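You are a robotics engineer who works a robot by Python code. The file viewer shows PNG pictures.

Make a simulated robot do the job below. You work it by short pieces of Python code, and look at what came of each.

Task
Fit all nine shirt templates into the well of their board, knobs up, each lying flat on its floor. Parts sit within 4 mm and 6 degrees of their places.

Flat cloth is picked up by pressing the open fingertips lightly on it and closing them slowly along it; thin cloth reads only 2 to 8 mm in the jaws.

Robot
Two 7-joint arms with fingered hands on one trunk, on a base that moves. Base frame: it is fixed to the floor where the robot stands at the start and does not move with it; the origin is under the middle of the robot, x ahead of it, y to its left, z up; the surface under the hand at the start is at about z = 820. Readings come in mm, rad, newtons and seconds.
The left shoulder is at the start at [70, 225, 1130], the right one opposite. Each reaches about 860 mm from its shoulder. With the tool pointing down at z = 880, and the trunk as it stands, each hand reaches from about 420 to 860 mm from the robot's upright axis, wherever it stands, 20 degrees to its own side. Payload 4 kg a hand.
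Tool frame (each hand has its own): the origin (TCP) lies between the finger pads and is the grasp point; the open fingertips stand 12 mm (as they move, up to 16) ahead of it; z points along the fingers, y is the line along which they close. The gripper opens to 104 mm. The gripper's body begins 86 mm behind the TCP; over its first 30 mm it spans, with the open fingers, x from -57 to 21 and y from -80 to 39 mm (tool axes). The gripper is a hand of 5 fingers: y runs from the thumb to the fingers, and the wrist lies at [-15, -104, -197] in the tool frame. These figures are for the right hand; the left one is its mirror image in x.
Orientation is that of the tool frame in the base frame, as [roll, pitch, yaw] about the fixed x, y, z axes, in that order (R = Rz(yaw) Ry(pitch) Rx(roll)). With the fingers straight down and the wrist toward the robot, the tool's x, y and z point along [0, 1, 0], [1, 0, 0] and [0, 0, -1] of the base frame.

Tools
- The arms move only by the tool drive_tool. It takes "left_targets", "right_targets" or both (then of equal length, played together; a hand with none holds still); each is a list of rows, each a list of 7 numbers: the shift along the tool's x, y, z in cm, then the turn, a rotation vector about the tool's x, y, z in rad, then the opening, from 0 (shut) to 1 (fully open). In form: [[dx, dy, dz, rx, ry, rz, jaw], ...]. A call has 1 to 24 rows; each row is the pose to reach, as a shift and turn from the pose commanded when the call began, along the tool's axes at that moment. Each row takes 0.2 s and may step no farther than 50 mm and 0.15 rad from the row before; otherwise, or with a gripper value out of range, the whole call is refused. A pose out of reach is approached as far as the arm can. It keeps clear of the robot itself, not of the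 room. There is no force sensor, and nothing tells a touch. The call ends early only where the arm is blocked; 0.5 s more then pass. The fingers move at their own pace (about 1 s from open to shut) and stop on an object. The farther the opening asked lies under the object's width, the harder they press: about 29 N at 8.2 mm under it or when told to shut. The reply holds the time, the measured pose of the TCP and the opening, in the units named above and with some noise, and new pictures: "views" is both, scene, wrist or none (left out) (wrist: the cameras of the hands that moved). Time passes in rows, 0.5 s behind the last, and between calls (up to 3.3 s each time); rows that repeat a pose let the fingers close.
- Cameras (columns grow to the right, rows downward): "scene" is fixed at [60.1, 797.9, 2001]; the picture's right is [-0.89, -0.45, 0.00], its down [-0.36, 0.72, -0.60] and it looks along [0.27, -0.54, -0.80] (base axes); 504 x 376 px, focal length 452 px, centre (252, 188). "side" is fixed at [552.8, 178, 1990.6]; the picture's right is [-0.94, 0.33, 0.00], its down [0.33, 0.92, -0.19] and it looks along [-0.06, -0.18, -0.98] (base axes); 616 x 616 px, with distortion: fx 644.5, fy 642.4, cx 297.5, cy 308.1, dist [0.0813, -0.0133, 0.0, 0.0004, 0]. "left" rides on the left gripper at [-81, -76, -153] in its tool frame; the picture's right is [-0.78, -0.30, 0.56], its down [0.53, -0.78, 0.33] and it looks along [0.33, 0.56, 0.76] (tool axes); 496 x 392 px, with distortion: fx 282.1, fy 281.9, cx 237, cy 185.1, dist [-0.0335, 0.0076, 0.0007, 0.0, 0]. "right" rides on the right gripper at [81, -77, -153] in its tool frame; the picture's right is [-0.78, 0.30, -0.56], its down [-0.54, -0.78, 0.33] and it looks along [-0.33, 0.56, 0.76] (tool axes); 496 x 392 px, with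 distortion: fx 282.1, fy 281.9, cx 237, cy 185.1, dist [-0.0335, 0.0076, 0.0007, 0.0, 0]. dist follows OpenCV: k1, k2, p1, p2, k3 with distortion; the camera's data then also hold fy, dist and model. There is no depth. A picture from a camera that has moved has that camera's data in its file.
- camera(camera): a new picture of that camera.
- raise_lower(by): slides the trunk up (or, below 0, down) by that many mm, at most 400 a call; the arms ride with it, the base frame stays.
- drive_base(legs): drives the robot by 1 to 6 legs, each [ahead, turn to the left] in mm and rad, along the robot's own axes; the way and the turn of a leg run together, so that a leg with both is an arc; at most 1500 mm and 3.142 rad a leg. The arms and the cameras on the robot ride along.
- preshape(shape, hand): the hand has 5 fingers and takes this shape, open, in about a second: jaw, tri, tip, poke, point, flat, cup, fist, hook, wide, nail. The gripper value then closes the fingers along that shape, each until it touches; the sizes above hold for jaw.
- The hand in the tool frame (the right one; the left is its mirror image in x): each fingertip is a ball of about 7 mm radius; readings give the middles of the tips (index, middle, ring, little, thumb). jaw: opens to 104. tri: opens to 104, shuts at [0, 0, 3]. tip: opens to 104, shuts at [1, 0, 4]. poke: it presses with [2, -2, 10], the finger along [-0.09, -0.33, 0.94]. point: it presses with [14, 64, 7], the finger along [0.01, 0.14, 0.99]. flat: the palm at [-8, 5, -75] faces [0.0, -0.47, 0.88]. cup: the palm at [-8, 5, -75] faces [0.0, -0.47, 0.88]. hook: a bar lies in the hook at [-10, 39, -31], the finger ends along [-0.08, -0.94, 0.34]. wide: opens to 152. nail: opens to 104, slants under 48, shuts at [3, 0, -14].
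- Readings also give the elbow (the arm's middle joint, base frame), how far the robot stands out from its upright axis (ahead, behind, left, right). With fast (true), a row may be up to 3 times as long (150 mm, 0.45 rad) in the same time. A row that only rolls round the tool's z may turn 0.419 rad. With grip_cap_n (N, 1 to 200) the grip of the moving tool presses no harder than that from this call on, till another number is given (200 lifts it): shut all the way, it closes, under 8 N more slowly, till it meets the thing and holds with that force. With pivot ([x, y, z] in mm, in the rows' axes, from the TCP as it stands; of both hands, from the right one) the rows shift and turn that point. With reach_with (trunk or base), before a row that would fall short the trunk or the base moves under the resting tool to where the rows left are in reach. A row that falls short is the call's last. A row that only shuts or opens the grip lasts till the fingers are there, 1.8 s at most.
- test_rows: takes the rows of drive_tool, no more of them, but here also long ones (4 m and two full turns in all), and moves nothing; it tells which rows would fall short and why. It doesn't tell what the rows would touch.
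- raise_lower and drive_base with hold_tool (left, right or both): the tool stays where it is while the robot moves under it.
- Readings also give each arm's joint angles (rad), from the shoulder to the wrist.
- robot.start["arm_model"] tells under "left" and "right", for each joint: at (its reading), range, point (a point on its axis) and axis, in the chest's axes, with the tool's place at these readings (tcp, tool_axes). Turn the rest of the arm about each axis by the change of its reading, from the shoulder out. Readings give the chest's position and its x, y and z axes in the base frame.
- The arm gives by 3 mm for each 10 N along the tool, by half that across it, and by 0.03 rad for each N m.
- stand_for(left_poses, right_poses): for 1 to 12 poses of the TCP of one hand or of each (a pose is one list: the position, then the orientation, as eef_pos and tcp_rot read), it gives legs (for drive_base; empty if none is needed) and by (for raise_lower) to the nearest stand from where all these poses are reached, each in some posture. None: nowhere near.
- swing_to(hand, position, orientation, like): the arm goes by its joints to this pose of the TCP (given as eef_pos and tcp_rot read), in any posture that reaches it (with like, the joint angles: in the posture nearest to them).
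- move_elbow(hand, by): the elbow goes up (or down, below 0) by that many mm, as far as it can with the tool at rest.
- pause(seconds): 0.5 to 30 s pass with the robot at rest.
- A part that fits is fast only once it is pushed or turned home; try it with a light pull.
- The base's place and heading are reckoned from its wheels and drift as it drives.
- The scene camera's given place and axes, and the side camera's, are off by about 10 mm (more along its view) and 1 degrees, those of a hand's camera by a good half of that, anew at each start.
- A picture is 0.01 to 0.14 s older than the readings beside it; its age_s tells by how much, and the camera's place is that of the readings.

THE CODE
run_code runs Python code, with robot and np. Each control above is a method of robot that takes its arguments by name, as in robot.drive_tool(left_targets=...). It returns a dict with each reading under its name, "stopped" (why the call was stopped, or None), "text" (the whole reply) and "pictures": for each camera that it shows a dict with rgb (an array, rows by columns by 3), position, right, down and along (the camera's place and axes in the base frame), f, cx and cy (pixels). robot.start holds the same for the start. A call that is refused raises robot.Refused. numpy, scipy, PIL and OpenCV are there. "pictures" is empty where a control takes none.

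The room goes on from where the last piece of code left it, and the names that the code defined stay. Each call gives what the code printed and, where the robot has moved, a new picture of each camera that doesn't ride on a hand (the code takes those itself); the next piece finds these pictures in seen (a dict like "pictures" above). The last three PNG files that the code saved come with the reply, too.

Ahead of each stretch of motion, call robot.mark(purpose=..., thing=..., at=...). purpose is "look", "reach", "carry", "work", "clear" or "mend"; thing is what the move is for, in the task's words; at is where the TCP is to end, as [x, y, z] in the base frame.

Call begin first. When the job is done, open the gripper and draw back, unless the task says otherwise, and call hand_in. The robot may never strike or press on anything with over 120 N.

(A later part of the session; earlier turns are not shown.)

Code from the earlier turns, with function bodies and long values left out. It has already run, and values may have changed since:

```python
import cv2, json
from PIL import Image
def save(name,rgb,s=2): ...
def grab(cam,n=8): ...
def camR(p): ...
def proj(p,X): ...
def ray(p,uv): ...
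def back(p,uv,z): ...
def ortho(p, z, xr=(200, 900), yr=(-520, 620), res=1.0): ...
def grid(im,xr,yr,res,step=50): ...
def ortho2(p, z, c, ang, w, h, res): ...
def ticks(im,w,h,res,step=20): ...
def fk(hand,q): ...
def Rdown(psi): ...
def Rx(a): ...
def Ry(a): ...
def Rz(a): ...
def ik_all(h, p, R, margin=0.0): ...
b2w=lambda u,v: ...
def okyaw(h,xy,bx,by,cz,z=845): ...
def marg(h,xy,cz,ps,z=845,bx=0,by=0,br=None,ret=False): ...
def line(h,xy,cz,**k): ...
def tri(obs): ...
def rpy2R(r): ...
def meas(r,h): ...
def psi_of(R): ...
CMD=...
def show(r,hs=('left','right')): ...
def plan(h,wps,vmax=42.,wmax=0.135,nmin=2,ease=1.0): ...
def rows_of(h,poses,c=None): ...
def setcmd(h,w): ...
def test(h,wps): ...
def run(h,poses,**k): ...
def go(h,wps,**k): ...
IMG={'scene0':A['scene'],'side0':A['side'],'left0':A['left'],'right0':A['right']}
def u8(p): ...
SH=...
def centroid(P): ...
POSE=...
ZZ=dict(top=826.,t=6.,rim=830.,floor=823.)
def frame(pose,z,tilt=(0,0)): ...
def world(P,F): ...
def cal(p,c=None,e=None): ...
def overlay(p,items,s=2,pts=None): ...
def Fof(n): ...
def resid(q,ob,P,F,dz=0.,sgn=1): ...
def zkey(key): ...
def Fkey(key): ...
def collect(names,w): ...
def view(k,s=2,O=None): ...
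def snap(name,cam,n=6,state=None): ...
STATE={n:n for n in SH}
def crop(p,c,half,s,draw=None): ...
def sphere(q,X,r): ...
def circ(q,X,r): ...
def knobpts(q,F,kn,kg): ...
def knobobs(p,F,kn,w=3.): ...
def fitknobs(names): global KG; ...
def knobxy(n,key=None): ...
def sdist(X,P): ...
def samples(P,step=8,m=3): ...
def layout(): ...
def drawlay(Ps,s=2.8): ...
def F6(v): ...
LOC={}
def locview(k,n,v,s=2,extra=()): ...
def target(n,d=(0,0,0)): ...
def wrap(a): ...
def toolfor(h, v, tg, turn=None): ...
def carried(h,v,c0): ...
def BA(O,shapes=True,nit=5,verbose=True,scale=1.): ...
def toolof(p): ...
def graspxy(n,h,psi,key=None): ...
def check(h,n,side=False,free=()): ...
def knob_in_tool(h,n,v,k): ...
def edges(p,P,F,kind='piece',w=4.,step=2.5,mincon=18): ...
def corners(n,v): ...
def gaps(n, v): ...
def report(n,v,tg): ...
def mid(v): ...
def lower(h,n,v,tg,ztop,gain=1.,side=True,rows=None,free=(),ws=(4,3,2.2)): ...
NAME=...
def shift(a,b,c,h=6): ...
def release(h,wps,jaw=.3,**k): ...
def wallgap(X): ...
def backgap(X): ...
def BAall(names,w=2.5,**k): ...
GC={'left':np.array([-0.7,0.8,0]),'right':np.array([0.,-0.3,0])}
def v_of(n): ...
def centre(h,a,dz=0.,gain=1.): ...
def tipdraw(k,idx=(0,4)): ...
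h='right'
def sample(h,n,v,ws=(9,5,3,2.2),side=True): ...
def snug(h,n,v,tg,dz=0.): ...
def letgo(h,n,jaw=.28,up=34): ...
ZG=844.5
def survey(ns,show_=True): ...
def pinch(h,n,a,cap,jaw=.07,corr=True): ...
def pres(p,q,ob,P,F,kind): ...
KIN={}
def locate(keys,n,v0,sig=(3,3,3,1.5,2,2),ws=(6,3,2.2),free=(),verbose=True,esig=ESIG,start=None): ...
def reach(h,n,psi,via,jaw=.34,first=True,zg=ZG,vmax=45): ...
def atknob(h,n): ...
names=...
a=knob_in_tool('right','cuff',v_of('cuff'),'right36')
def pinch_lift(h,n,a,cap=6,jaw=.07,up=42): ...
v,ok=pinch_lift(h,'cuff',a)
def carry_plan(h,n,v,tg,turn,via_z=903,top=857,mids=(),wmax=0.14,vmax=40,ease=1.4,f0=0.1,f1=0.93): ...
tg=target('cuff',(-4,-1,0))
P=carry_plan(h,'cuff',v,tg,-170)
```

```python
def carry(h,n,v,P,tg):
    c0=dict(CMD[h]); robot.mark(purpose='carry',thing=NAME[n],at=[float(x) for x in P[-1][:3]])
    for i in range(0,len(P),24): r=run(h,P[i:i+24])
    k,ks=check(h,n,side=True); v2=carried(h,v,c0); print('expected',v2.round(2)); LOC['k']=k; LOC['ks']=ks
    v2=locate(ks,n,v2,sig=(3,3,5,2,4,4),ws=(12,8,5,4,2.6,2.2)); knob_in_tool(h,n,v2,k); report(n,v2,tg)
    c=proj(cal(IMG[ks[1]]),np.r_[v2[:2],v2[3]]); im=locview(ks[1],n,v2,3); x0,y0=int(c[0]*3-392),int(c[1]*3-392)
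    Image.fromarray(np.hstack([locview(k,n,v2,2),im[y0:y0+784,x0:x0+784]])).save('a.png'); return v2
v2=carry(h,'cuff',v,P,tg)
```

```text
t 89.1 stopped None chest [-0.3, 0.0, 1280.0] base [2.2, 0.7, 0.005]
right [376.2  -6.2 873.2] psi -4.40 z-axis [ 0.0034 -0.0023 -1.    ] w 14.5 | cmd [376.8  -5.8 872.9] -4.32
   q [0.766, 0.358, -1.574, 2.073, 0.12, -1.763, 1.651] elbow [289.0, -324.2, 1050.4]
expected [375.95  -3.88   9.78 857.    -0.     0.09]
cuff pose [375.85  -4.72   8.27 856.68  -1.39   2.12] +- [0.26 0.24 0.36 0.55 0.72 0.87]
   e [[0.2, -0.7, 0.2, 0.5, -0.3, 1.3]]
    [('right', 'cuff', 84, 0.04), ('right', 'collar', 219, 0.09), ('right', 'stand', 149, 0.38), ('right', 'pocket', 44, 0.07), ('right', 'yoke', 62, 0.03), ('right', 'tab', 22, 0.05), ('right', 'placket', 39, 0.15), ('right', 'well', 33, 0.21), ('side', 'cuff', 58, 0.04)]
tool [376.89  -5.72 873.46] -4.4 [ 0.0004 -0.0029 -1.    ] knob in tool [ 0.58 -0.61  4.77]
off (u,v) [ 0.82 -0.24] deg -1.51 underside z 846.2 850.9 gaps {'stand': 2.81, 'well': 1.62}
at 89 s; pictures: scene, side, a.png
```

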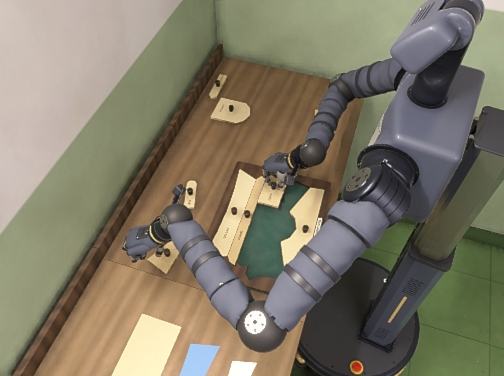

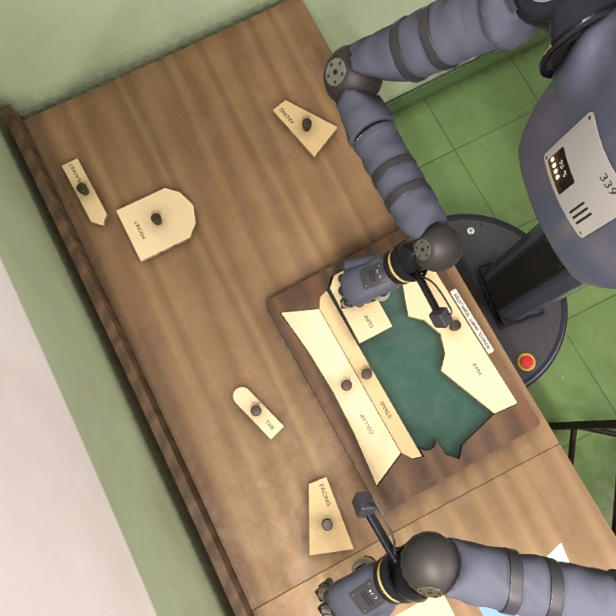

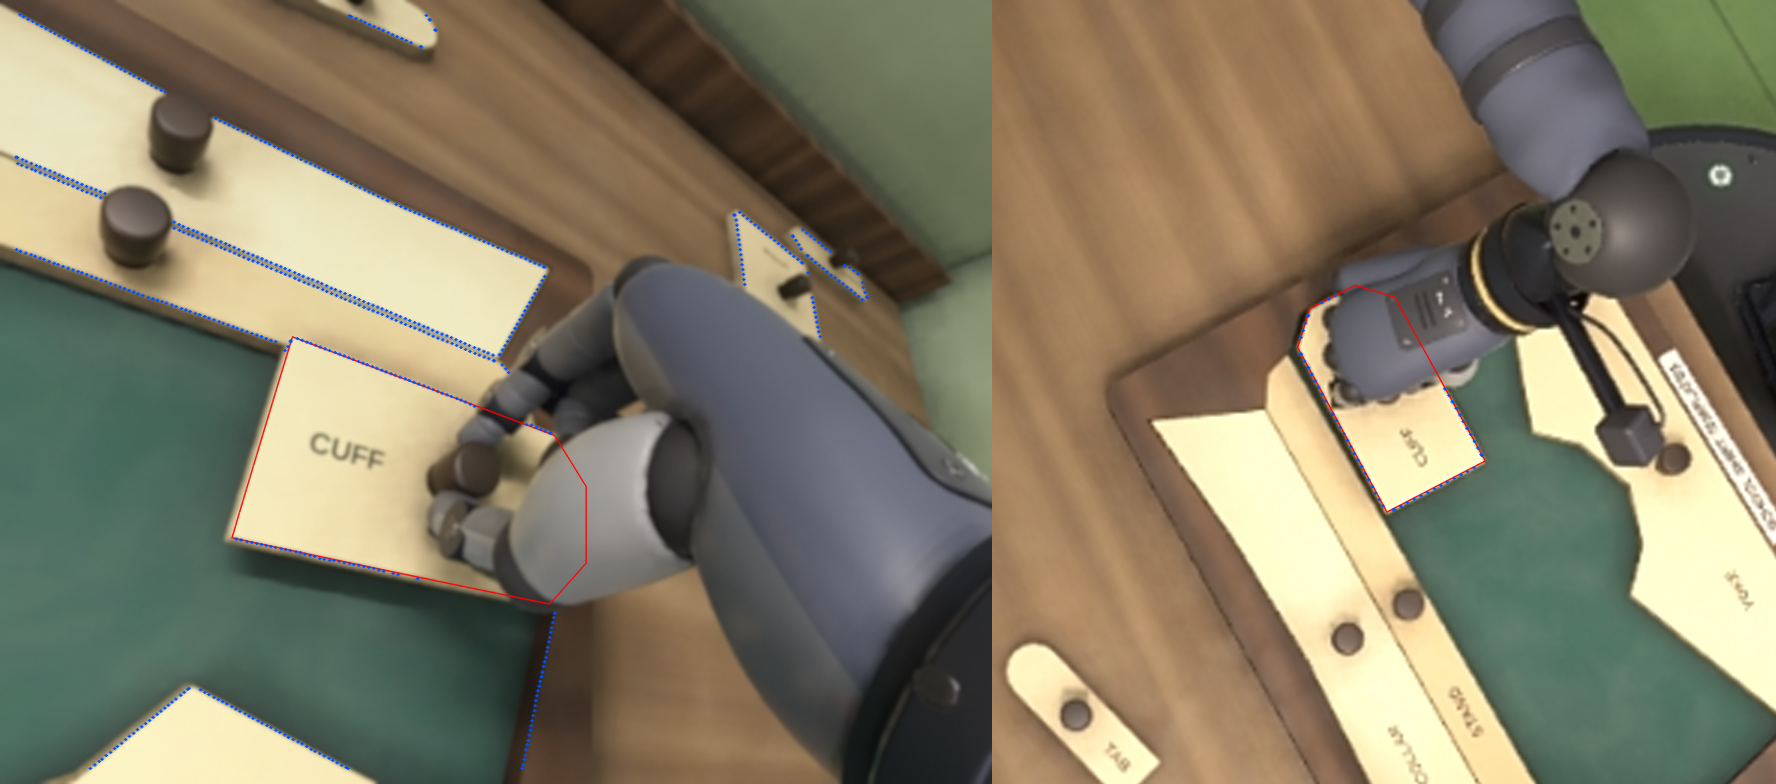

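```python
tg=target('cuff',(-3,-0.3,0))
v3=lower(h,'cuff',v2,tg,ZZ['in']-0.2,rows=4,ws=(6,3,2.2)); report('cuff',v3,target('cuff'))
Image.fromarray(locview(LOC['k'],'cuff',v3,2)).save('a.png')
```

```text
t 90.2 stopped None chest [-0.5, 0.0, 1280.1] base [2.2, 0.7, 0.005]
right [377.9  -4.5 856.9] psi -3.02 z-axis [ 0.0014 -0.0031 -1.    ] w 14.5 | cmd [378.   -5.7 856.5] -2.81
   q [0.752, 0.367, -1.593, 2.039, 0.098, -1.702, 1.641] elbow [285.5, -323.9, 1051.5]
cuff pose [377.42  -4.25   9.38 841.15   0.06   0.65] +- [0.19 0.29 0.31 0.49 0.63 0.7 ]
   e [[-0.2, -0.3, 0.0, 1.8, 0.5, -0.3]]
    [('right', 'cuff', 143, 0.03), ('right', 'collar', 212, 0.12), ('right', 'stand', 156, 0.35), ('right', 'pocket', 51, 0.1), ('right', 'yoke', 56, 0.11), ('right', 'tab', 11, 0.05), ('right', 'placket', 39, 0.13), ('right', 'well', 31, 0.11), ('side', 'cuff', 54, 0.16)]
tool [378.52  -5.41 857.29] -2.95 [ 0.0008 -0.0031 -1.    ] knob in tool [ 0.44 -0.95  4.14]
off (u,v) [-0.39  0.69] deg -0.4 underside z 832.6 833.7 gaps {'stand': 2.12, 'well': 3.27}
off (u,v) [-3.39  0.39] deg -0.4 underside z 832.6 833.7 gaps {'stand': 2.12, 'well': 3.27}
at 90 s; pictures: scene, side, a.png
```

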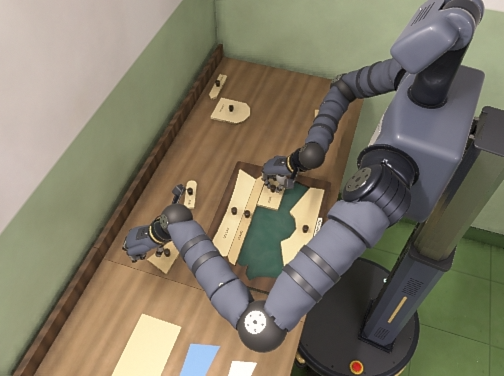

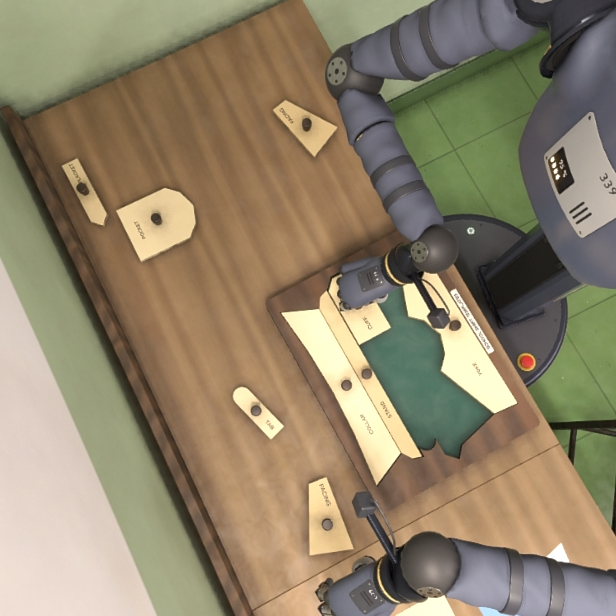

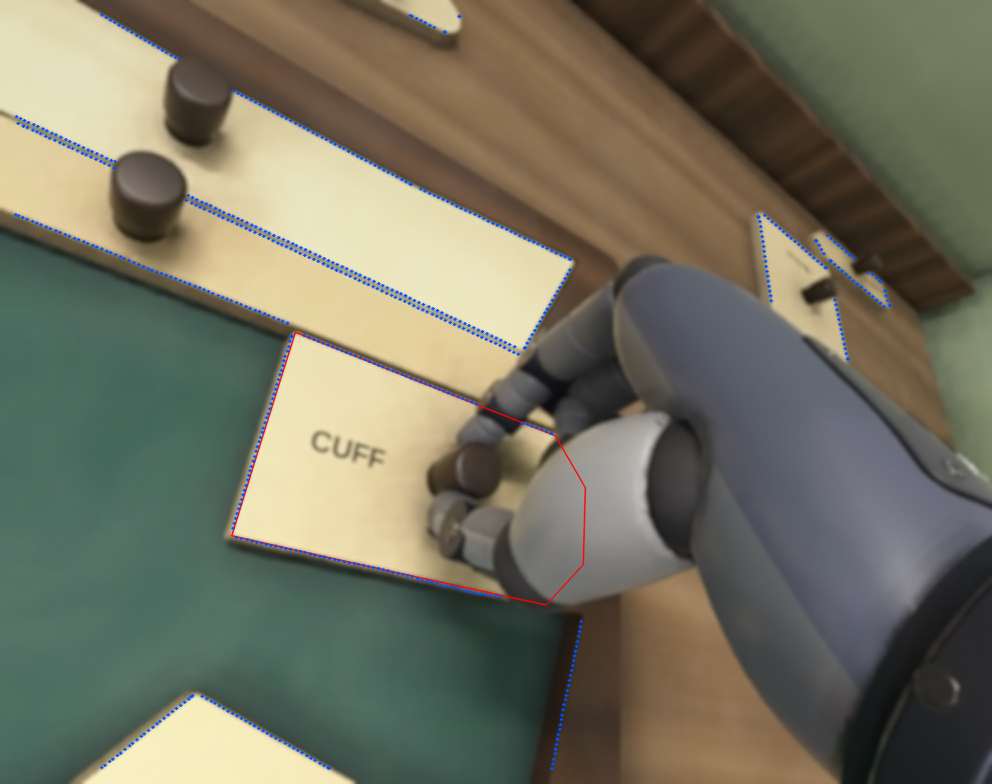

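```python
def slide(h,n,v,tg,dz=0.,rows=2):
    c0=dict(CMD[h]); x,y,ps=toolfor(h,mid(v),tg); p0=c0['p']
    robot.mark(purpose='carry',thing=NAME[n],at=[x,y,p0[2]+dz])
    run(h,np.array([[p0[0]+(x-p0[0])*s,p0[1]+(y-p0[1])*s,p0[2]+dz,c0['psi']+(ps-c0['psi'])*s,c0['jaw']] for s in np.linspace(0,1,rows+1)[1:]]))
    k,ks=check(h,n,side=True); v2=locate(ks,n,carried(h,v,c0),ws=(5,3,2.2)); report(n,v2,target(n)); LOC['k']=k; return v2
v4=slide(h,'cuff',v3,target('cuff',(1.5,1.0,0)),dz=0.2)
K=knobxy('F2'); T=target('F2'); c=CMD[h]
test(h,[[*c['p'][:2],900,c['psi'],.3],[360,-200,900,55,.3],[*K[:2],900,110,.3],[*K[:2],845,110,.3],[*K[:2],900,110,.3],[310,-70,905,105,.3],[*T[:2],900,99,.3],[*T[:2],856,99,.3]])
```

```text
t 90.8 stopped None chest [-0.4, -0.2, 1280.0] base [2.2, 0.7, 0.005]
right [379.3  -9.9 857.7] psi -2.39 z-axis [ 0.0035 -0.0031 -1.    ] w 14.5 | cmd [379.4 -10.4 856.7] -2.41
   q [0.754, 0.384, -1.593, 2.049, 0.098, -1.689, 1.634] elbow [283.8, -331.9, 1052.8]
cuff pose [377.89  -8.13   9.59 841.22   0.27   0.56] +- [0.19 0.32 0.3  0.49 0.62 0.68]
   e [[-0.9, -0.4, -0.0, 2.0, 1.9, -0.7]]
    [('right', 'cuff', 143, 0.03), ('right', 'collar', 208, 0.13), ('right', 'stand', 159, 0.38), ('right', 'pocket', 52, 0.09), ('right', 'yoke', 60, 0.03), ('right', 'tab', 7, 0.01), ('right', 'placket', 39, 0.14), ('right', 'well', 34, 0.13), ('side', 'cuff', 55, 0.23)]
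off (u,v) [0.52 0.19] deg -0.19 underside z 832.6 833.9 gaps {'stand': 2.48, 'well': 0.51}
every row is in reach
right fingertips at the last pose, as now bent (base frame): [[272.0, 236.0, 852.0], [283.0, 222.0, 915.0], [300.0, 221.0, 921.0], [312.0, 223.0, 927.0], [276.0, 207.0, 853.0]]
at 91 s; pictures: scene, side
```

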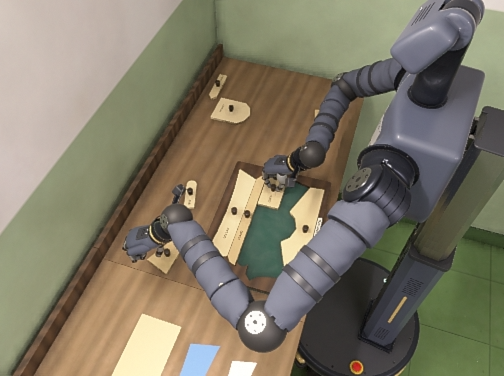

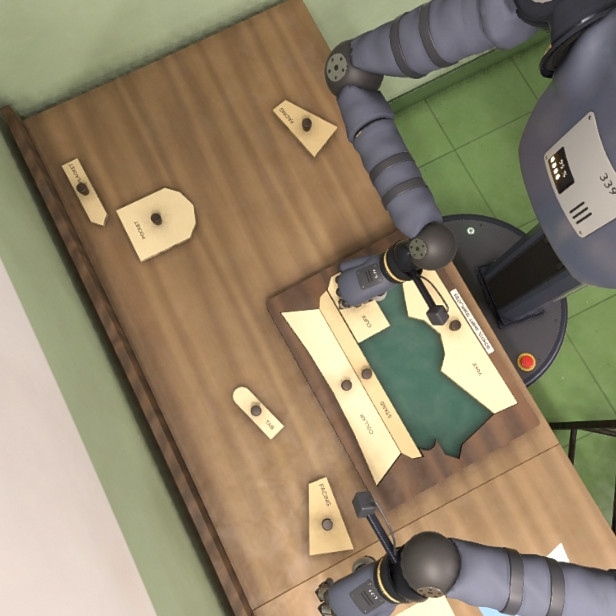

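```python
c=CMD[h]; g=graspxy('F2',h,100)
P=reach(h,'F2',100,[[c['p'][0]-4,c['p'][1]-36,905,c['psi']+10,.3],[g[0]+3,g[1]+22,895,94,.34]])
r=run(h,P); print(r['stands out'])
POSE['cuff@']=v4[:3].copy(); STATE['cuff']='cuff@'; KIN.pop('cuff')
survey(['stand','yoke','cuff'])
v,a=atknob(h,'F2'); Image.fromarray(locview(LOC['k'],'F2',v,2)).save('a.png')
```

```text
18 [[379.0, -10.0, 857.0, -2.0, 0.0], [379.0, -10.0, 868.0, -2.0, 0.0], [378.0, -19.0, 897.0, 0.0, 0.0], [375.0, -47.0, 905.0, 8.0, 0.0]] [[354.0, -318.0, 898.0, 86.0, 0.0], [351.0, -345.0, 895.0, 93.0, 0.0], [348.0, -369.0, 876.0, 100.0, 0.0], [348.0, -370.0, 852.0, 100.0, 0.0], [348.0, -370.0, 844.0, 100.0, 0.0]]
t 95.7 stopped None chest [0.2, 0.1, 1279.8] base [2.2, 0.7, 0.005]
right [ 347.1 -369.8  845.6] psi 100.12 z-axis [ 0.0017  0.0019 -1.    ] w 33.4 | cmd [ 347.6 -369.7  844.5] 100.0
   q [1.236, 1.346, -1.951, 1.662, 2.238, -0.913, -1.895] elbow [153.2, -543.2, 1240.9]
[613.0, 270.0, 592.0, 606.0]
stand [406.7  118.78   9.77 840.52  -0.01  -0.  ] [89, 34] off (u,v) [0.38 1.53] deg -0.01 underside z 832.5 832.5 gaps {'collar': 0.69, 'cuff': 2.82, 'well': -0.3}
yoke [235.63  90.05   9.77 840.43   0.    -0.12] [174, 53] off (u,v) [-0.29 -1.48] deg -0.0 underside z 832.3 832.6 gaps {'well': 0.17}
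cuff [377.43  -7.72   9.63 840.34   0.01  -0.1 ] [78, 33] off (u,v) [ 0.04 -0.19] deg -0.14 underside z 832.3 832.4 gaps {'stand': 3.24, 'well': 1.0}
F2 pose [ 349.36 -375.36   20.73  828.72   -0.01    0.  ] +- [0.48 0.51 0.16 0.1  0.1  0.1 ]
   e [[-0.3, -0.3, 0.1, -0.5, 0.3, -0.5]]
    [('right', 'F2', 163, 0.08), ('right', 'collar', 79, 0.08), ('right', 'stand', 45, 0.08), ('right', 'cuff', 56, 0.11), ('right', 'F1', 26, 0.15), ('right', 'yoke', 14, 0.03), ('right', 'tab', 32, 0.15)]
tool [ 347.31 -370.02  844.47] 100.05 [ 0.0018  0.0021 -1.    ] knob in tool [-0.92 -1.19  3.75]
at 96 s; pictures: scene, side, well.png, a.png
```

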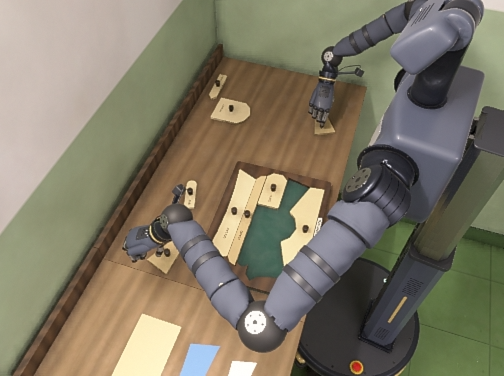

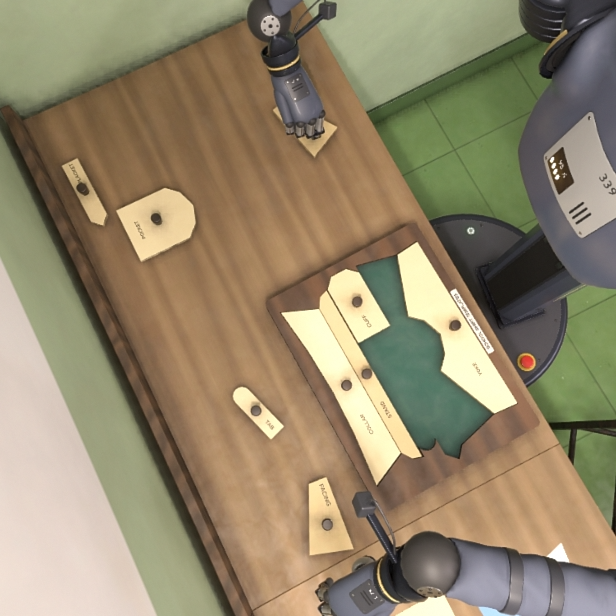

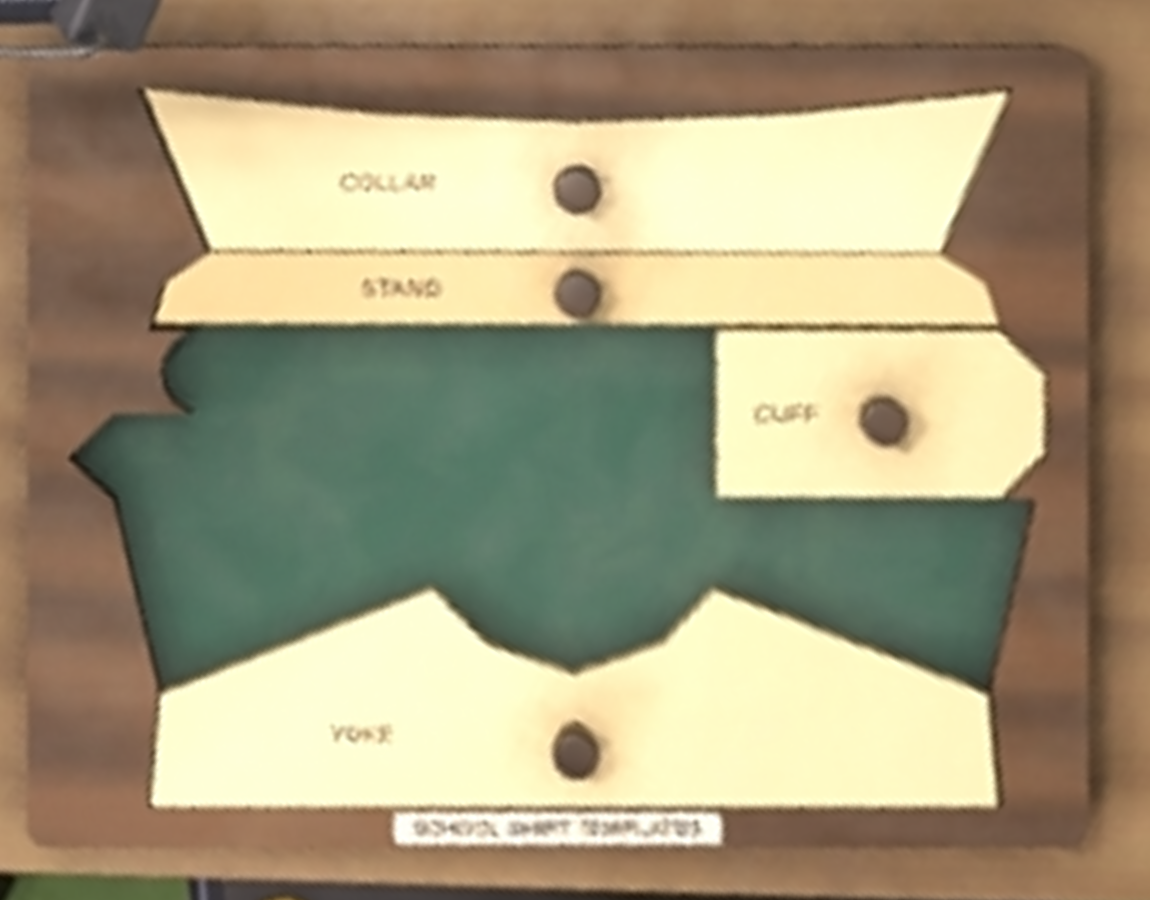

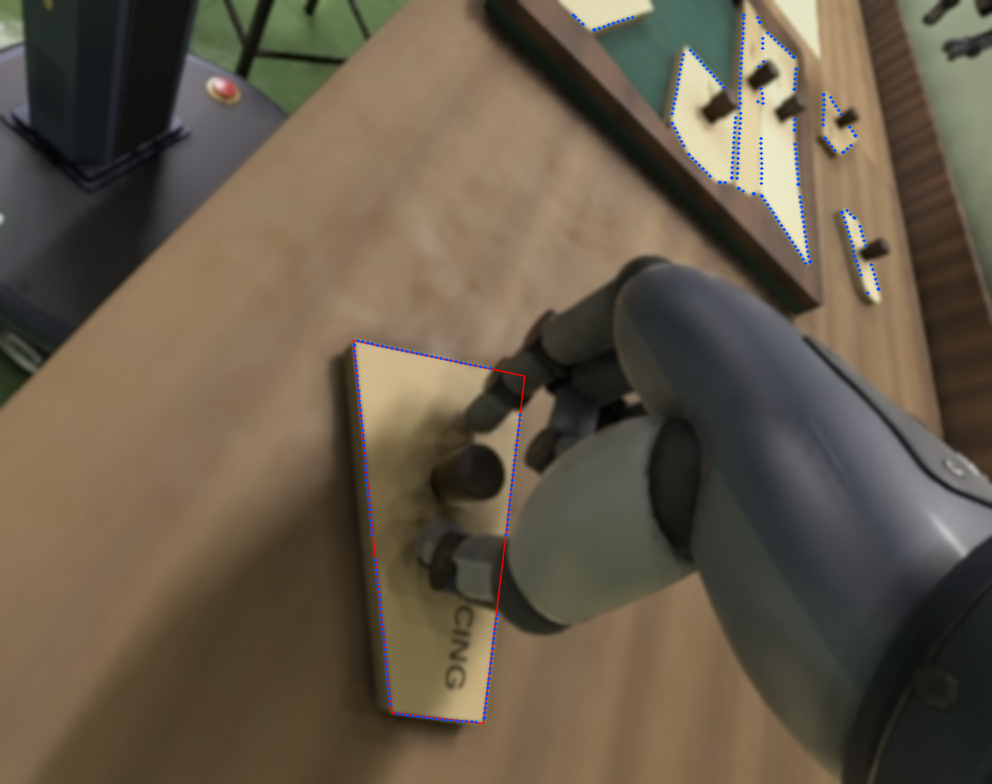

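```python
v,ok=pinch_lift(h,'F2',a)
if ok:
    tg=target('F2',(3.5,3.5,0)); P=carry_plan(h,'F2',v,tg,-11,via_z=905,ease=1.7,vmax=42); print(P[[0,1,2,3,-4,-3,-2,-1]].round(1))
    v2=carry(h,'F2',v,P,tg)
```

```text
t 97.6 stopped None chest [0.3, 0.2, 1279.8] base [2.2, 0.7, 0.005]
right [ 348.5 -369.4  843.3] psi 100.00 z-axis [ 0.0017  0.0019 -1.    ] w 15.3 | cmd [ 348.6 -370.   844.5] 100.0
   q [1.234, 1.342, -1.95, 1.658, 2.238, -0.913, -1.897] elbow [155.8, -543.4, 1244.2]
[1.9, 12.9, 4.2] [0.0, -16.4, 3.6]
F2 pose [ 349.26 -375.62   21.73  828.73   -0.07    0.12] +- [0.53 0.59 0.24 0.26 0.26 0.27]
   e [[-0.2, 0.2, 0.2, 1.0, -0.1, -0.7]]
    [('right', 'F2', 165, 0.08), ('right', 'collar', 77, 0.07), ('right', 'stand', 45, 0.08), ('right', 'cuff', 56, 0.12), ('right', 'F1', 26, 0.11), ('right', 'yoke', 12, 0.02), ('right', 'tab', 32, 0.12)]
tool [ 348.37 -369.89  843.58] 99.98 [ 0.0024  0.0015 -1.    ] knob in tool [ 0.34 -1.36  2.86]
grip ok True
19
[[ 348.6 -370.   852.7  100.     0.1]
 [ 348.2 -366.9  876.9   99.7    0.1]
 [ 345.4 -342.6  905.    98.6    0.1]
 [ 340.5 -301.1  905.    97.6    0.1]
 [ 282.8  193.5  902.5   89.4    0.1]
 [ 280.   217.3  893.7   88.5    0.1]
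 [ 279.3  223.2  878.1   88.2    0.1]
 [ 279.1  224.9  872.8   88.     0.1]]
t 101.9 stopped None chest [0.5, 1.0, 1280.1] base [2.2, 0.7, 0.005]
right [279.9 225.4 872.7] psi 88.13 z-axis [-0.003  -0.0005 -1.    ] w 13.9 | cmd [279.1 224.9 872.8] 88.05
   q [0.942, -0.056, -1.691, 1.665, 0.773, -0.935, 0.283] elbow [335.0, -187.4, 1085.0]
expected [278.64 219.21   9.78 857.    -0.04   0.13]
F2 pose [277.72 219.44   8.4  858.04  -1.4   -0.09] +- [0.23 0.22 0.32 0.31 0.48 0.51]
   e [[-0.2, -1.6, -0.6, -0.9, -0.2, -0.4]]
    [('right', 'F2', 152, 0.09), ('right', 'collar', 64, 0.33), ('right', 'stand', 65, 0.12), ('right', 'yoke', 207, 0.16), ('side', 'F2', 34, 0.05)]
tool [277.78 225.68 873.23] 88.13 [-0.0042  0.0007 -1.    ] knob in tool [-0.   -1.51  3.3 ]
off (u,v) [-0.38 -0.87] deg -1.38 underside z 848.5 851.7 gaps {'yoke': 2.66, 'well': 4.66}
at 102 s; pictures: scene, side, a.png
```

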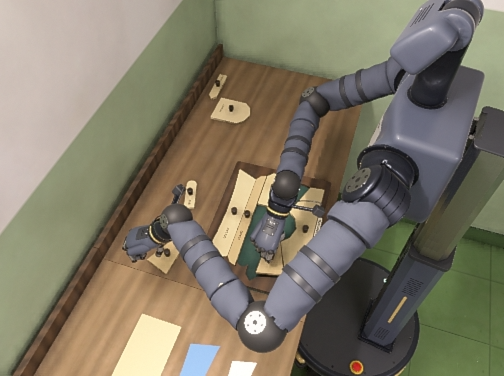

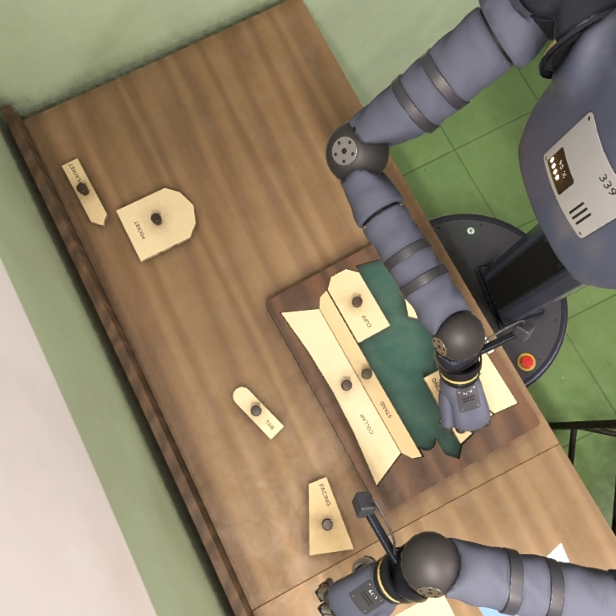

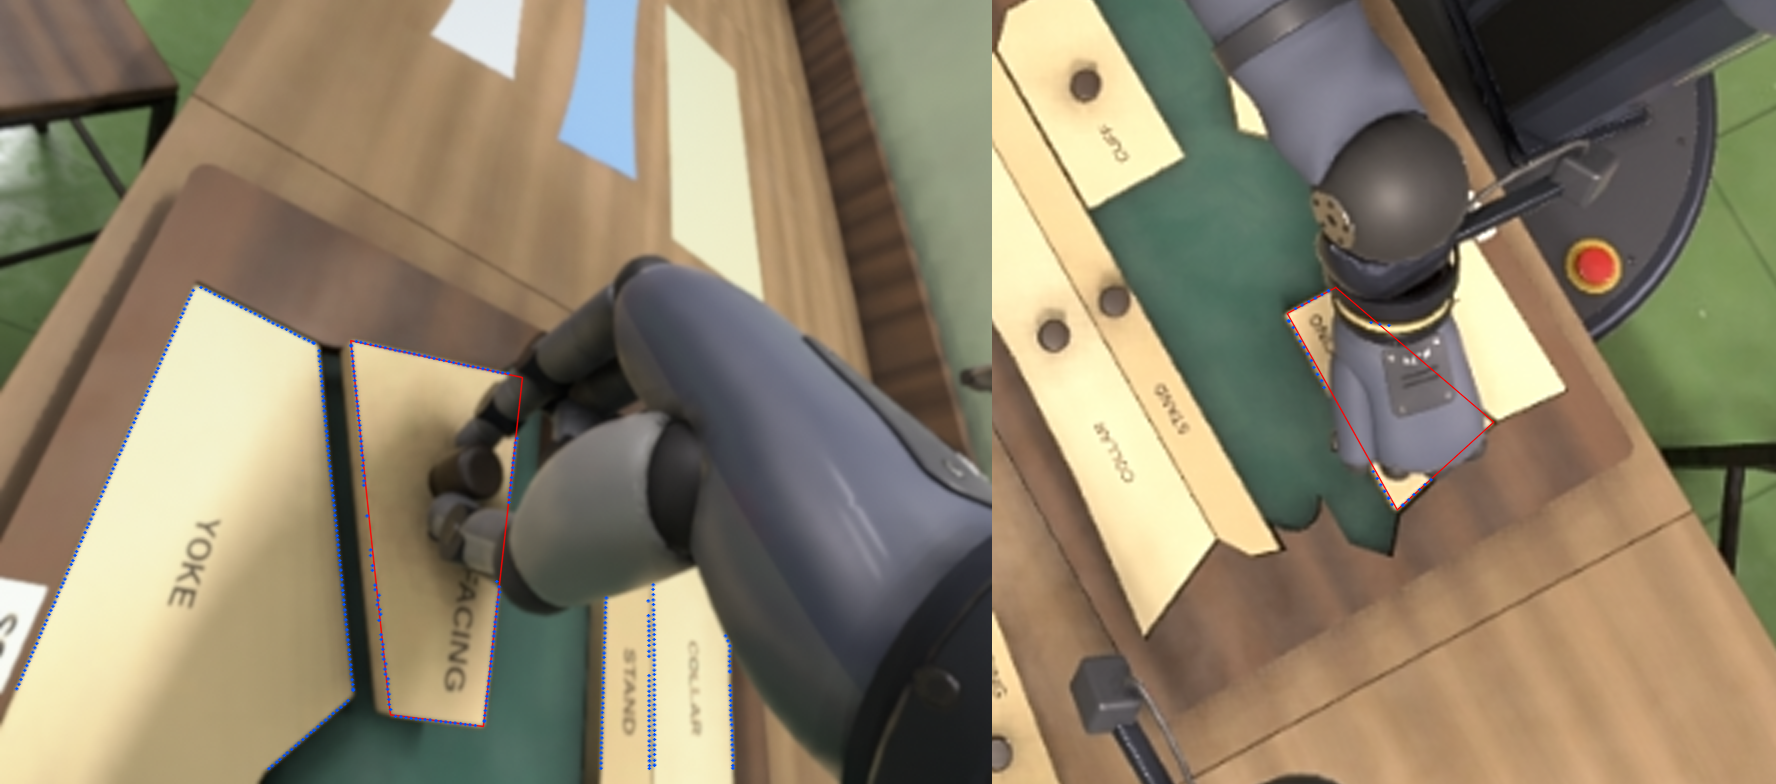

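```python
tg=target('F2',(2,1.5,0))
v3=lower(h,'F2',v2,tg,ZZ['in']-0.1,rows=4,ws=(6,3,2.2))
z=corners('F2',v3)[:,2]
if z.max()<835.5:
    v4=slide(h,'F2',v3,target('F2',(-1.2,-1.6,0)),dz=0.1)
    Image.fromarray(locview(LOC['k'],'F2',v4,2)).save('a.png')
```

```text
t 103.1 stopped None chest [0.3, 0.6, 1280.2] base [2.2, 0.7, 0.005]
right [277.7 226.5 856.1] psi 89.39 z-axis [ 0.      0.0006 -1.    ] w 13.9 | cmd [277.7 225.9 855.1] 89.42
   q [0.806, -0.049, -1.602, 1.625, 0.73, -0.976, 0.129] elbow [307.8, -188.2, 1052.1]
F2 pose [276.45 220.51   9.8  841.5   -0.19   0.07] +- [0.23 0.2  0.33 0.3  0.51 0.47]
   e [[0.1, -0.9, -0.2, -0.1, 0.4, -1.2]]
    [('right', 'F2', 166, 0.06), ('right', 'collar', 55, 0.31), ('right', 'stand', 48, 0.09), ('right', 'yoke', 214, 0.16), ('side', 'F2', 34, 0.05)]
tool [276.36 226.54 856.14] 89.37 [-0.0009  0.0022 -1.    ] knob in tool [-0.04 -1.56  2.65]
off (u,v) [-0.15  0.07] deg 0.02 underside z 833.3 833.7 gaps {'yoke': 3.55, 'well': 3.85}
t 103.8 stopped None chest [0.2, 0.7, 1280.2] base [2.2, 0.7, 0.005]
right [274.6 227.8 855.8] psi 89.39 z-axis [ 0.002   0.0006 -1.    ] w 13.4 | cmd [274.1 228.4 855.2] 89.4
   q [0.801, -0.056, -1.606, 1.627, 0.717, -0.981, 0.14] elbow [306.0, -188.9, 1050.0]
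F2 pose [273.12 222.31   9.23 841.04  -0.41   0.07] +- [0.23 0.21 0.33 0.32 0.51 0.47]
   e [[-0.5, -0.2, 0.4, -0.6, 1.2, -1.2]]
    [('right', 'F2', 166, 0.09), ('right', 'collar', 54, 0.29), ('right', 'stand', 50, 0.01), ('right', 'yoke', 143, 0.05), ('side', 'F2', 35, 0.16)]
off (u,v) [-0.49 -1.41] deg -0.55 underside z 832.6 833.5 gaps {'yoke': 0.98, 'well': 0.56}
at 104 s; pictures: scene, side, a.png
```

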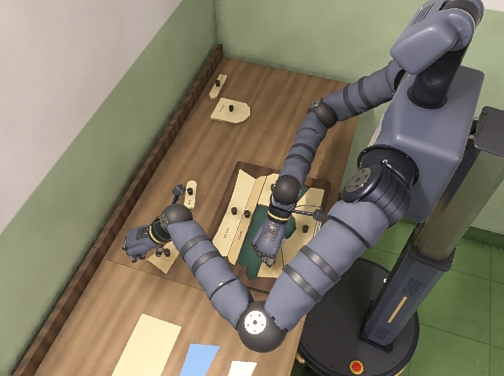

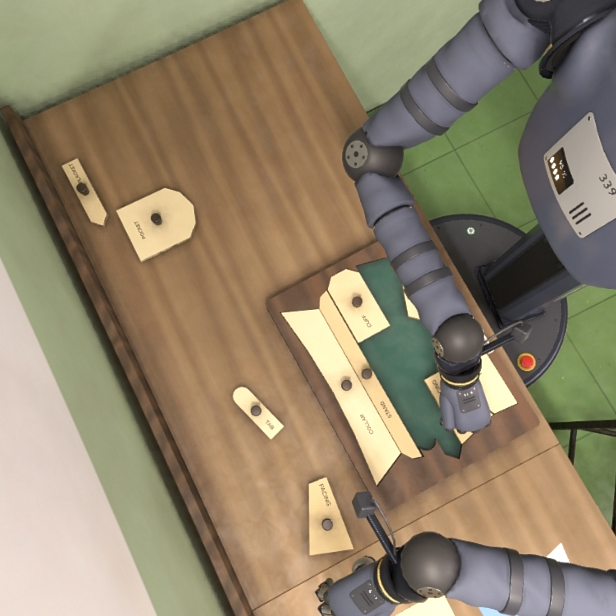

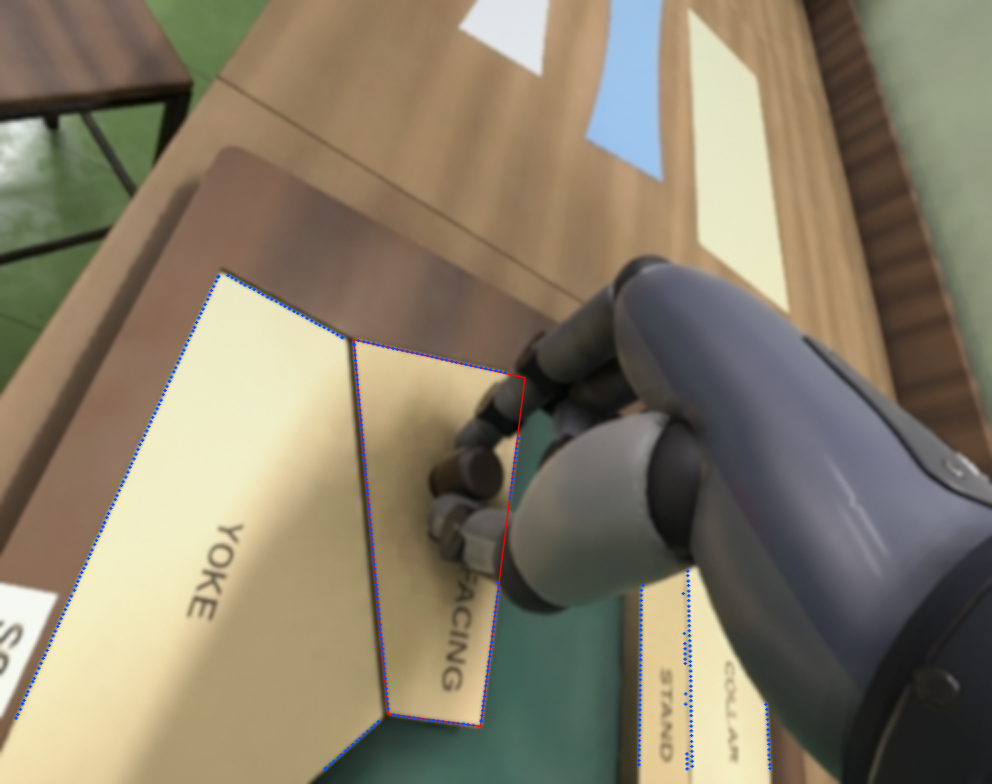

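```python
c=CMD[h]; W=[670,-320,940,25,.3]
P=release(h,[[c['p'][0],c['p'][1],c['p'][2]+30,c['psi'],.28],[c['p'][0]+28,c['p'][1]-40,918,c['psi']-5,.3],W],jaw=.28,vmax=45,ease=1.4); print(len(P))
robot.mark(purpose='clear',thing=NAME['F2'],at=W[:3])
r=run(h,P)
POSE['F2@']=v4[:3].copy(); STATE['F2']='F2@'; KIN.pop('F2')
survey(['yoke','cuff','F2'])
k,ks=check(h,'placket'); Image.fromarray(view(k,2)).save('a.png'); KPL=k
K=knobxy('F1'); T=target('F1'); c=CMD['left']; print(K,T,c)
for a_ in(75,92):
    b_=a_+wrap(T[2]-POSE['F1'][2]); print(a_,round(b_),marg('left',K,1280,a_,ret=True),marg('left',T,1280,b_,z=856,ret=True))
    test('left',[[*K[:2],900,a_,.3],[*K[:2],845,a_,.3],[*K[:2],900,a_,.3],[440,160,900,(a_+b_)/2,.3],[*T[:2],900,b_,.3],[*T[:2],856,b_,.3],[*T[:2],900,b_,.3],[612,116,900,-100,.3],[612,116,845,-100,.3],[612,116,900,-100,.3],[480,170,900,-18,.3],[355,221,900,64,.3],[355,221,856,64,.3]])
```

```text
20
t 109.4 stopped None chest [0.2, -0.8, 1278.0] base [2.2, 0.7, 0.005]
right [ 670.9 -318.7  939.9] psi 24.88 z-axis [-0.0055 -0.0014 -1.    ] w 31.9 | cmd [ 670. -320.  940.] 25.0
   q [1.04, 0.81, -1.093, 1.19, 1.314, -0.873, -0.169] elbow [282.6, -451.1, 1166.3]
yoke [235.43  89.84   9.82 840.3    0.11  -0.39] [173, 50] off (u,v) [-0.11 -1.71] deg 0.04 underside z 832.0 832.7 gaps {'F2': 1.3, 'well': -0.14}
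cuff [377.42  -7.69   9.64 840.34   0.    -0.1 ] [78, 33] off (u,v) [ 0.01 -0.2 ] deg -0.13 underside z 832.3 832.4 gaps {'stand': 3.25, 'well': 1.01}
F2 [273.78 222.64   9.36 840.4    0.04  -0.06] [80, 28] off (u,v) [-0.71 -0.71] deg -0.42 underside z 832.4 832.5 gaps {'yoke': 2.13, 'well': 0.54}
[557.67600727 334.11091277 828.72032329] [316.66929973 -21.80404795   9.77862365] {'p': array([555., 400., 950.]), 'R': array([[-0.34202014,  0.93969262,  0.        ],
       [ 0.93969262,  0.34202014,  0.        ],
       [ 0.        ,  0.        , -1.        ]]), 'psi': 20.0, 'jaw': 0.36}
75 -97 (np.float64(0.5343004205396698), array([ 1.26,  0.7 , -1.85,  1.45,  0.84, -1.47,  2.3 ]), array([ 320.,  424., 1194.])) (np.float64(0.5327424027851433), array([ 0.18,  0.26, -0.74,  1.98,  0.81, -1.47, -0.79]), array([141., 298., 966.]))
every row is in reach
left fingertips at the last pose, as now bent (base frame): [[375.0, 240.0, 852.0], [359.0, 247.0, 852.0], [330.0, 225.0, 912.0], [319.0, 228.0, 918.0], [344.0, 197.0, 853.0]]
92 -80 (np.float64(0.4601873750000889), array([ 1.3 ,  0.61, -1.9 ,  1.31,  1.03, -1.55,  2.49]), array([ 338.,  399., 1198.])) (np.float64(0.4445393872490304), array([-0.08,  0.05, -0.52,  2.07,  0.48, -1.53, -0.79]), array([ 60., 230., 950.]))
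every row is in reach
left fingertips at the last pose, as now bent (base frame): [[375.0, 240.0, 852.0], [359.0, 247.0, 852.0], [330.0, 225.0, 912.0], [319.0, 228.0, 918.0], [344.0, 197.0, 853.0]]
at 109 s; pictures: scene, side, well.png, a.png
```

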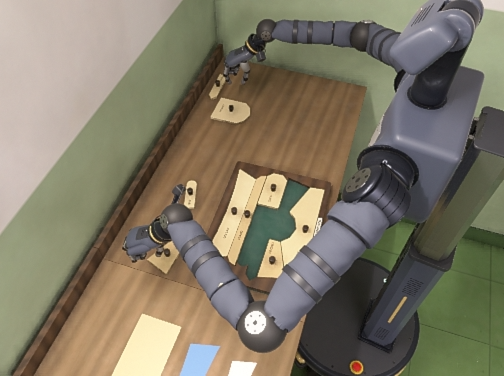

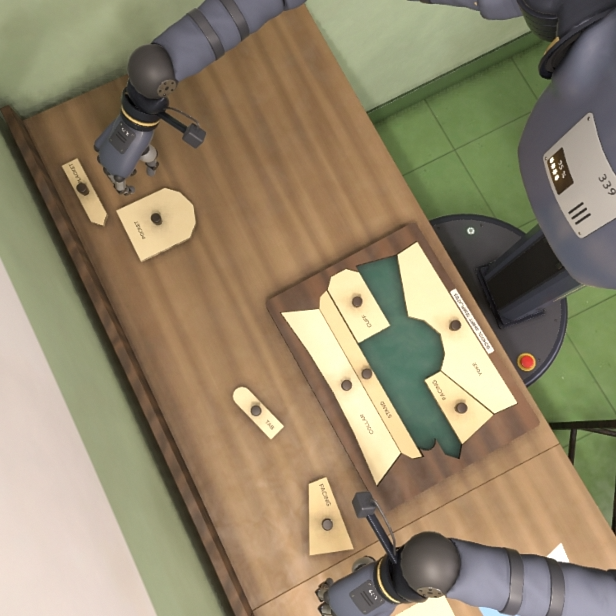

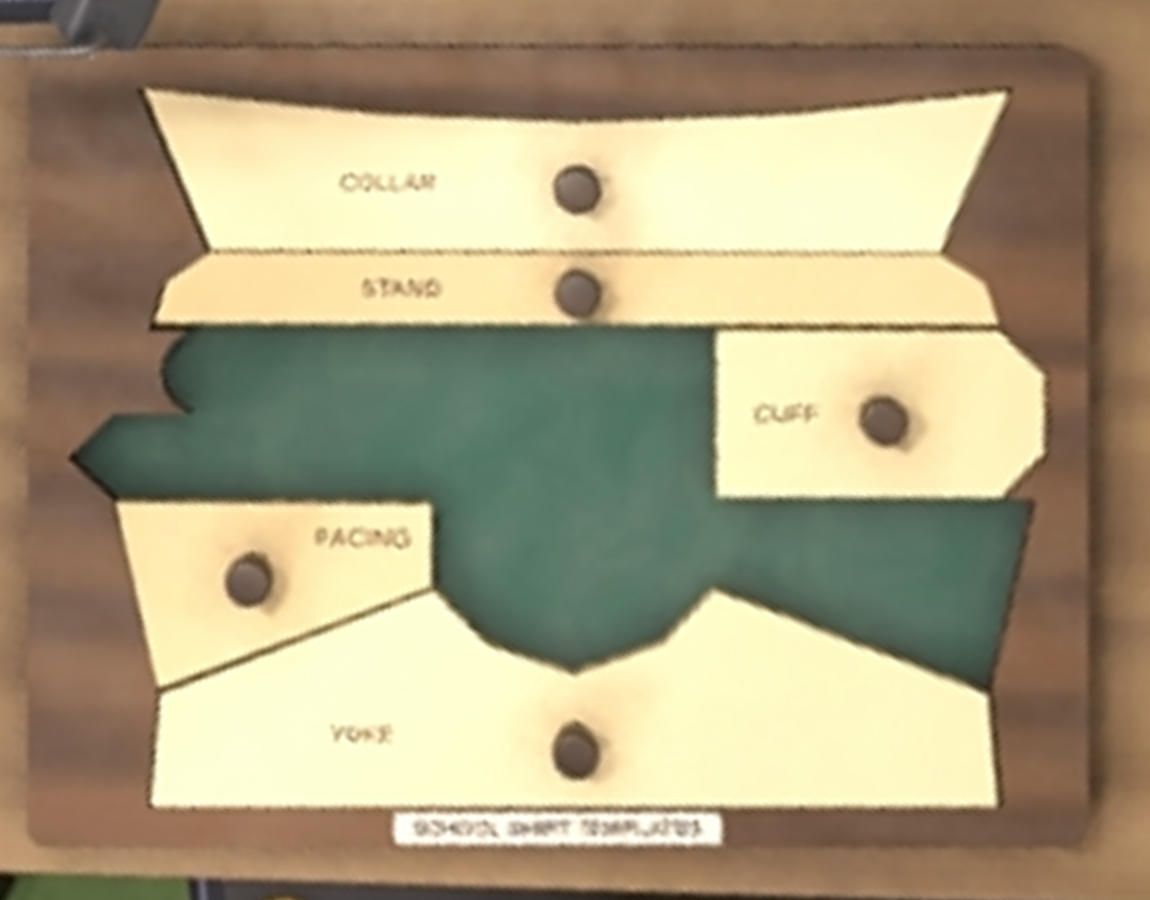

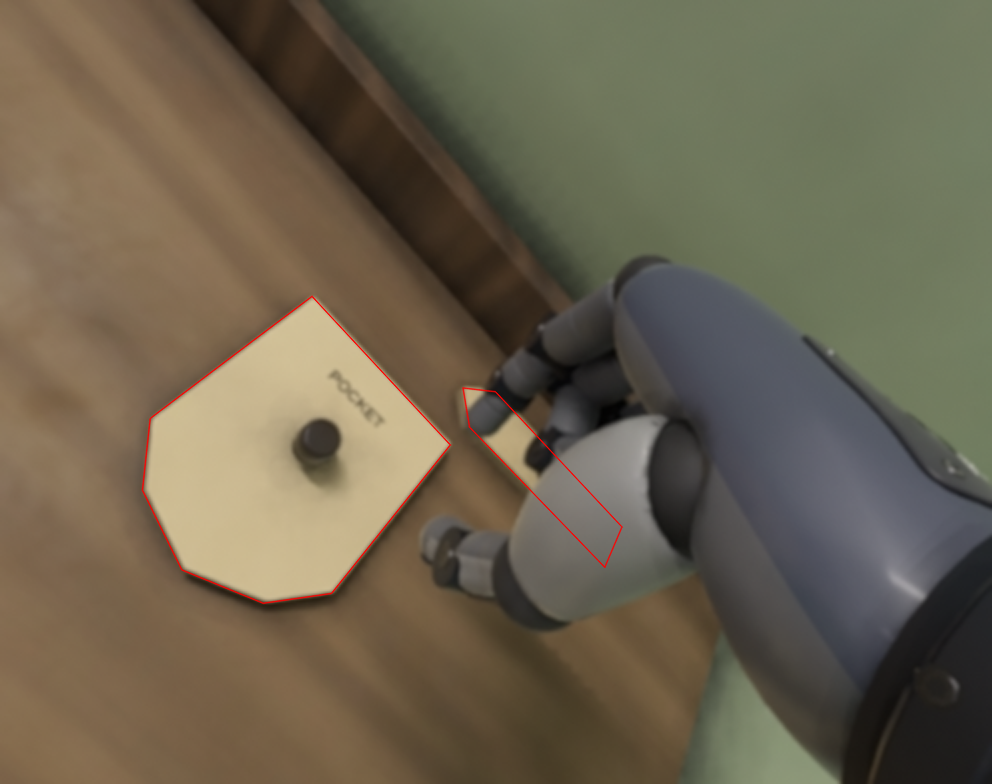

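```python
h='left'; GC['left']=np.array([-0.8,-0.6,0]); g=graspxy('F1',h,78)
robot.mark(purpose='reach',thing=NAME['F1'],at=[g[0],g[1],ZG])
r=robot.preshape(shape='tip',hand='left'); CMD[h]['jaw']=1.; print(r['left_fingertips'])
P=reach(h,'F1',78,[[g[0],g[1]+8,897,72,.36]],first=False)
r=run(h,P); print(r['left_fingertips'])
v,a=atknob(h,'F1'); Image.fromarray(np.hstack([locview(LOC['k'],'F1',v,2),cv2.resize(crop(IMG[LOC['k']],(238,248),56,7,tipdraw(LOC['k'])),(784,784))])).save('a.png')
```

```text
[[-1.5, 58.1, 2.0], [9.1, -3.5, -44.4], [24.1, -6.4, -56.5], [35.1, -9.0, -61.4], [-0.5, -59.0, 1.8]]
11 [[555.0, 398.0, 950.0, 22.0, 1.0], [555.0, 392.0, 949.0, 28.0, 1.0], [556.0, 385.0, 946.0, 35.0, 1.0], [556.0, 377.0, 941.0, 42.0, 1.0]] [[557.0, 352.0, 912.0, 64.0, 0.0], [557.0, 343.0, 897.0, 72.0, 0.0], [557.0, 335.0, 875.0, 78.0, 0.0], [557.0, 335.0, 852.0, 78.0, 0.0], [557.0, 335.0, 844.0, 78.0, 0.0]]
t 113.0 stopped None chest [0.0, -1.0, 1281.3] base [2.2, 0.7, 0.005]
left [557.8 334.4 845.7] psi 77.99 z-axis [ 0.0011  0.0004 -1.    ] w 33.6 | cmd [557.  334.9 844.5] 78.0
   q [0.656, 0.579, -0.857, 1.426, 0.232, -1.77, 1.887] elbow [252.9, 392.2, 1060.5]
[[0.5, 23.9, 3.5], [8.8, -4.4, -47.4], [24.1, -6.4, -56.5], [36.3, -7.4, -62.1], [0.2, -25.2, 3.0]]
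F1 pose [558.59 328.69 181.97 828.73  -0.01   0.  ] +- [0.63 0.49 0.17 0.1  0.1  0.1 ]
   e [[-0.1, -0.0, 0.6, -0.3, 0.4, 0.2]]
    [('left', 'F1', 175, 0.07)]
tool [558.43 334.   844.52] 78.06 [ 0.0024 -0.0018 -1.    ] knob in tool [ 0.21 -0.82  3.79]
at 113 s; pictures: scene, side, a.png
```

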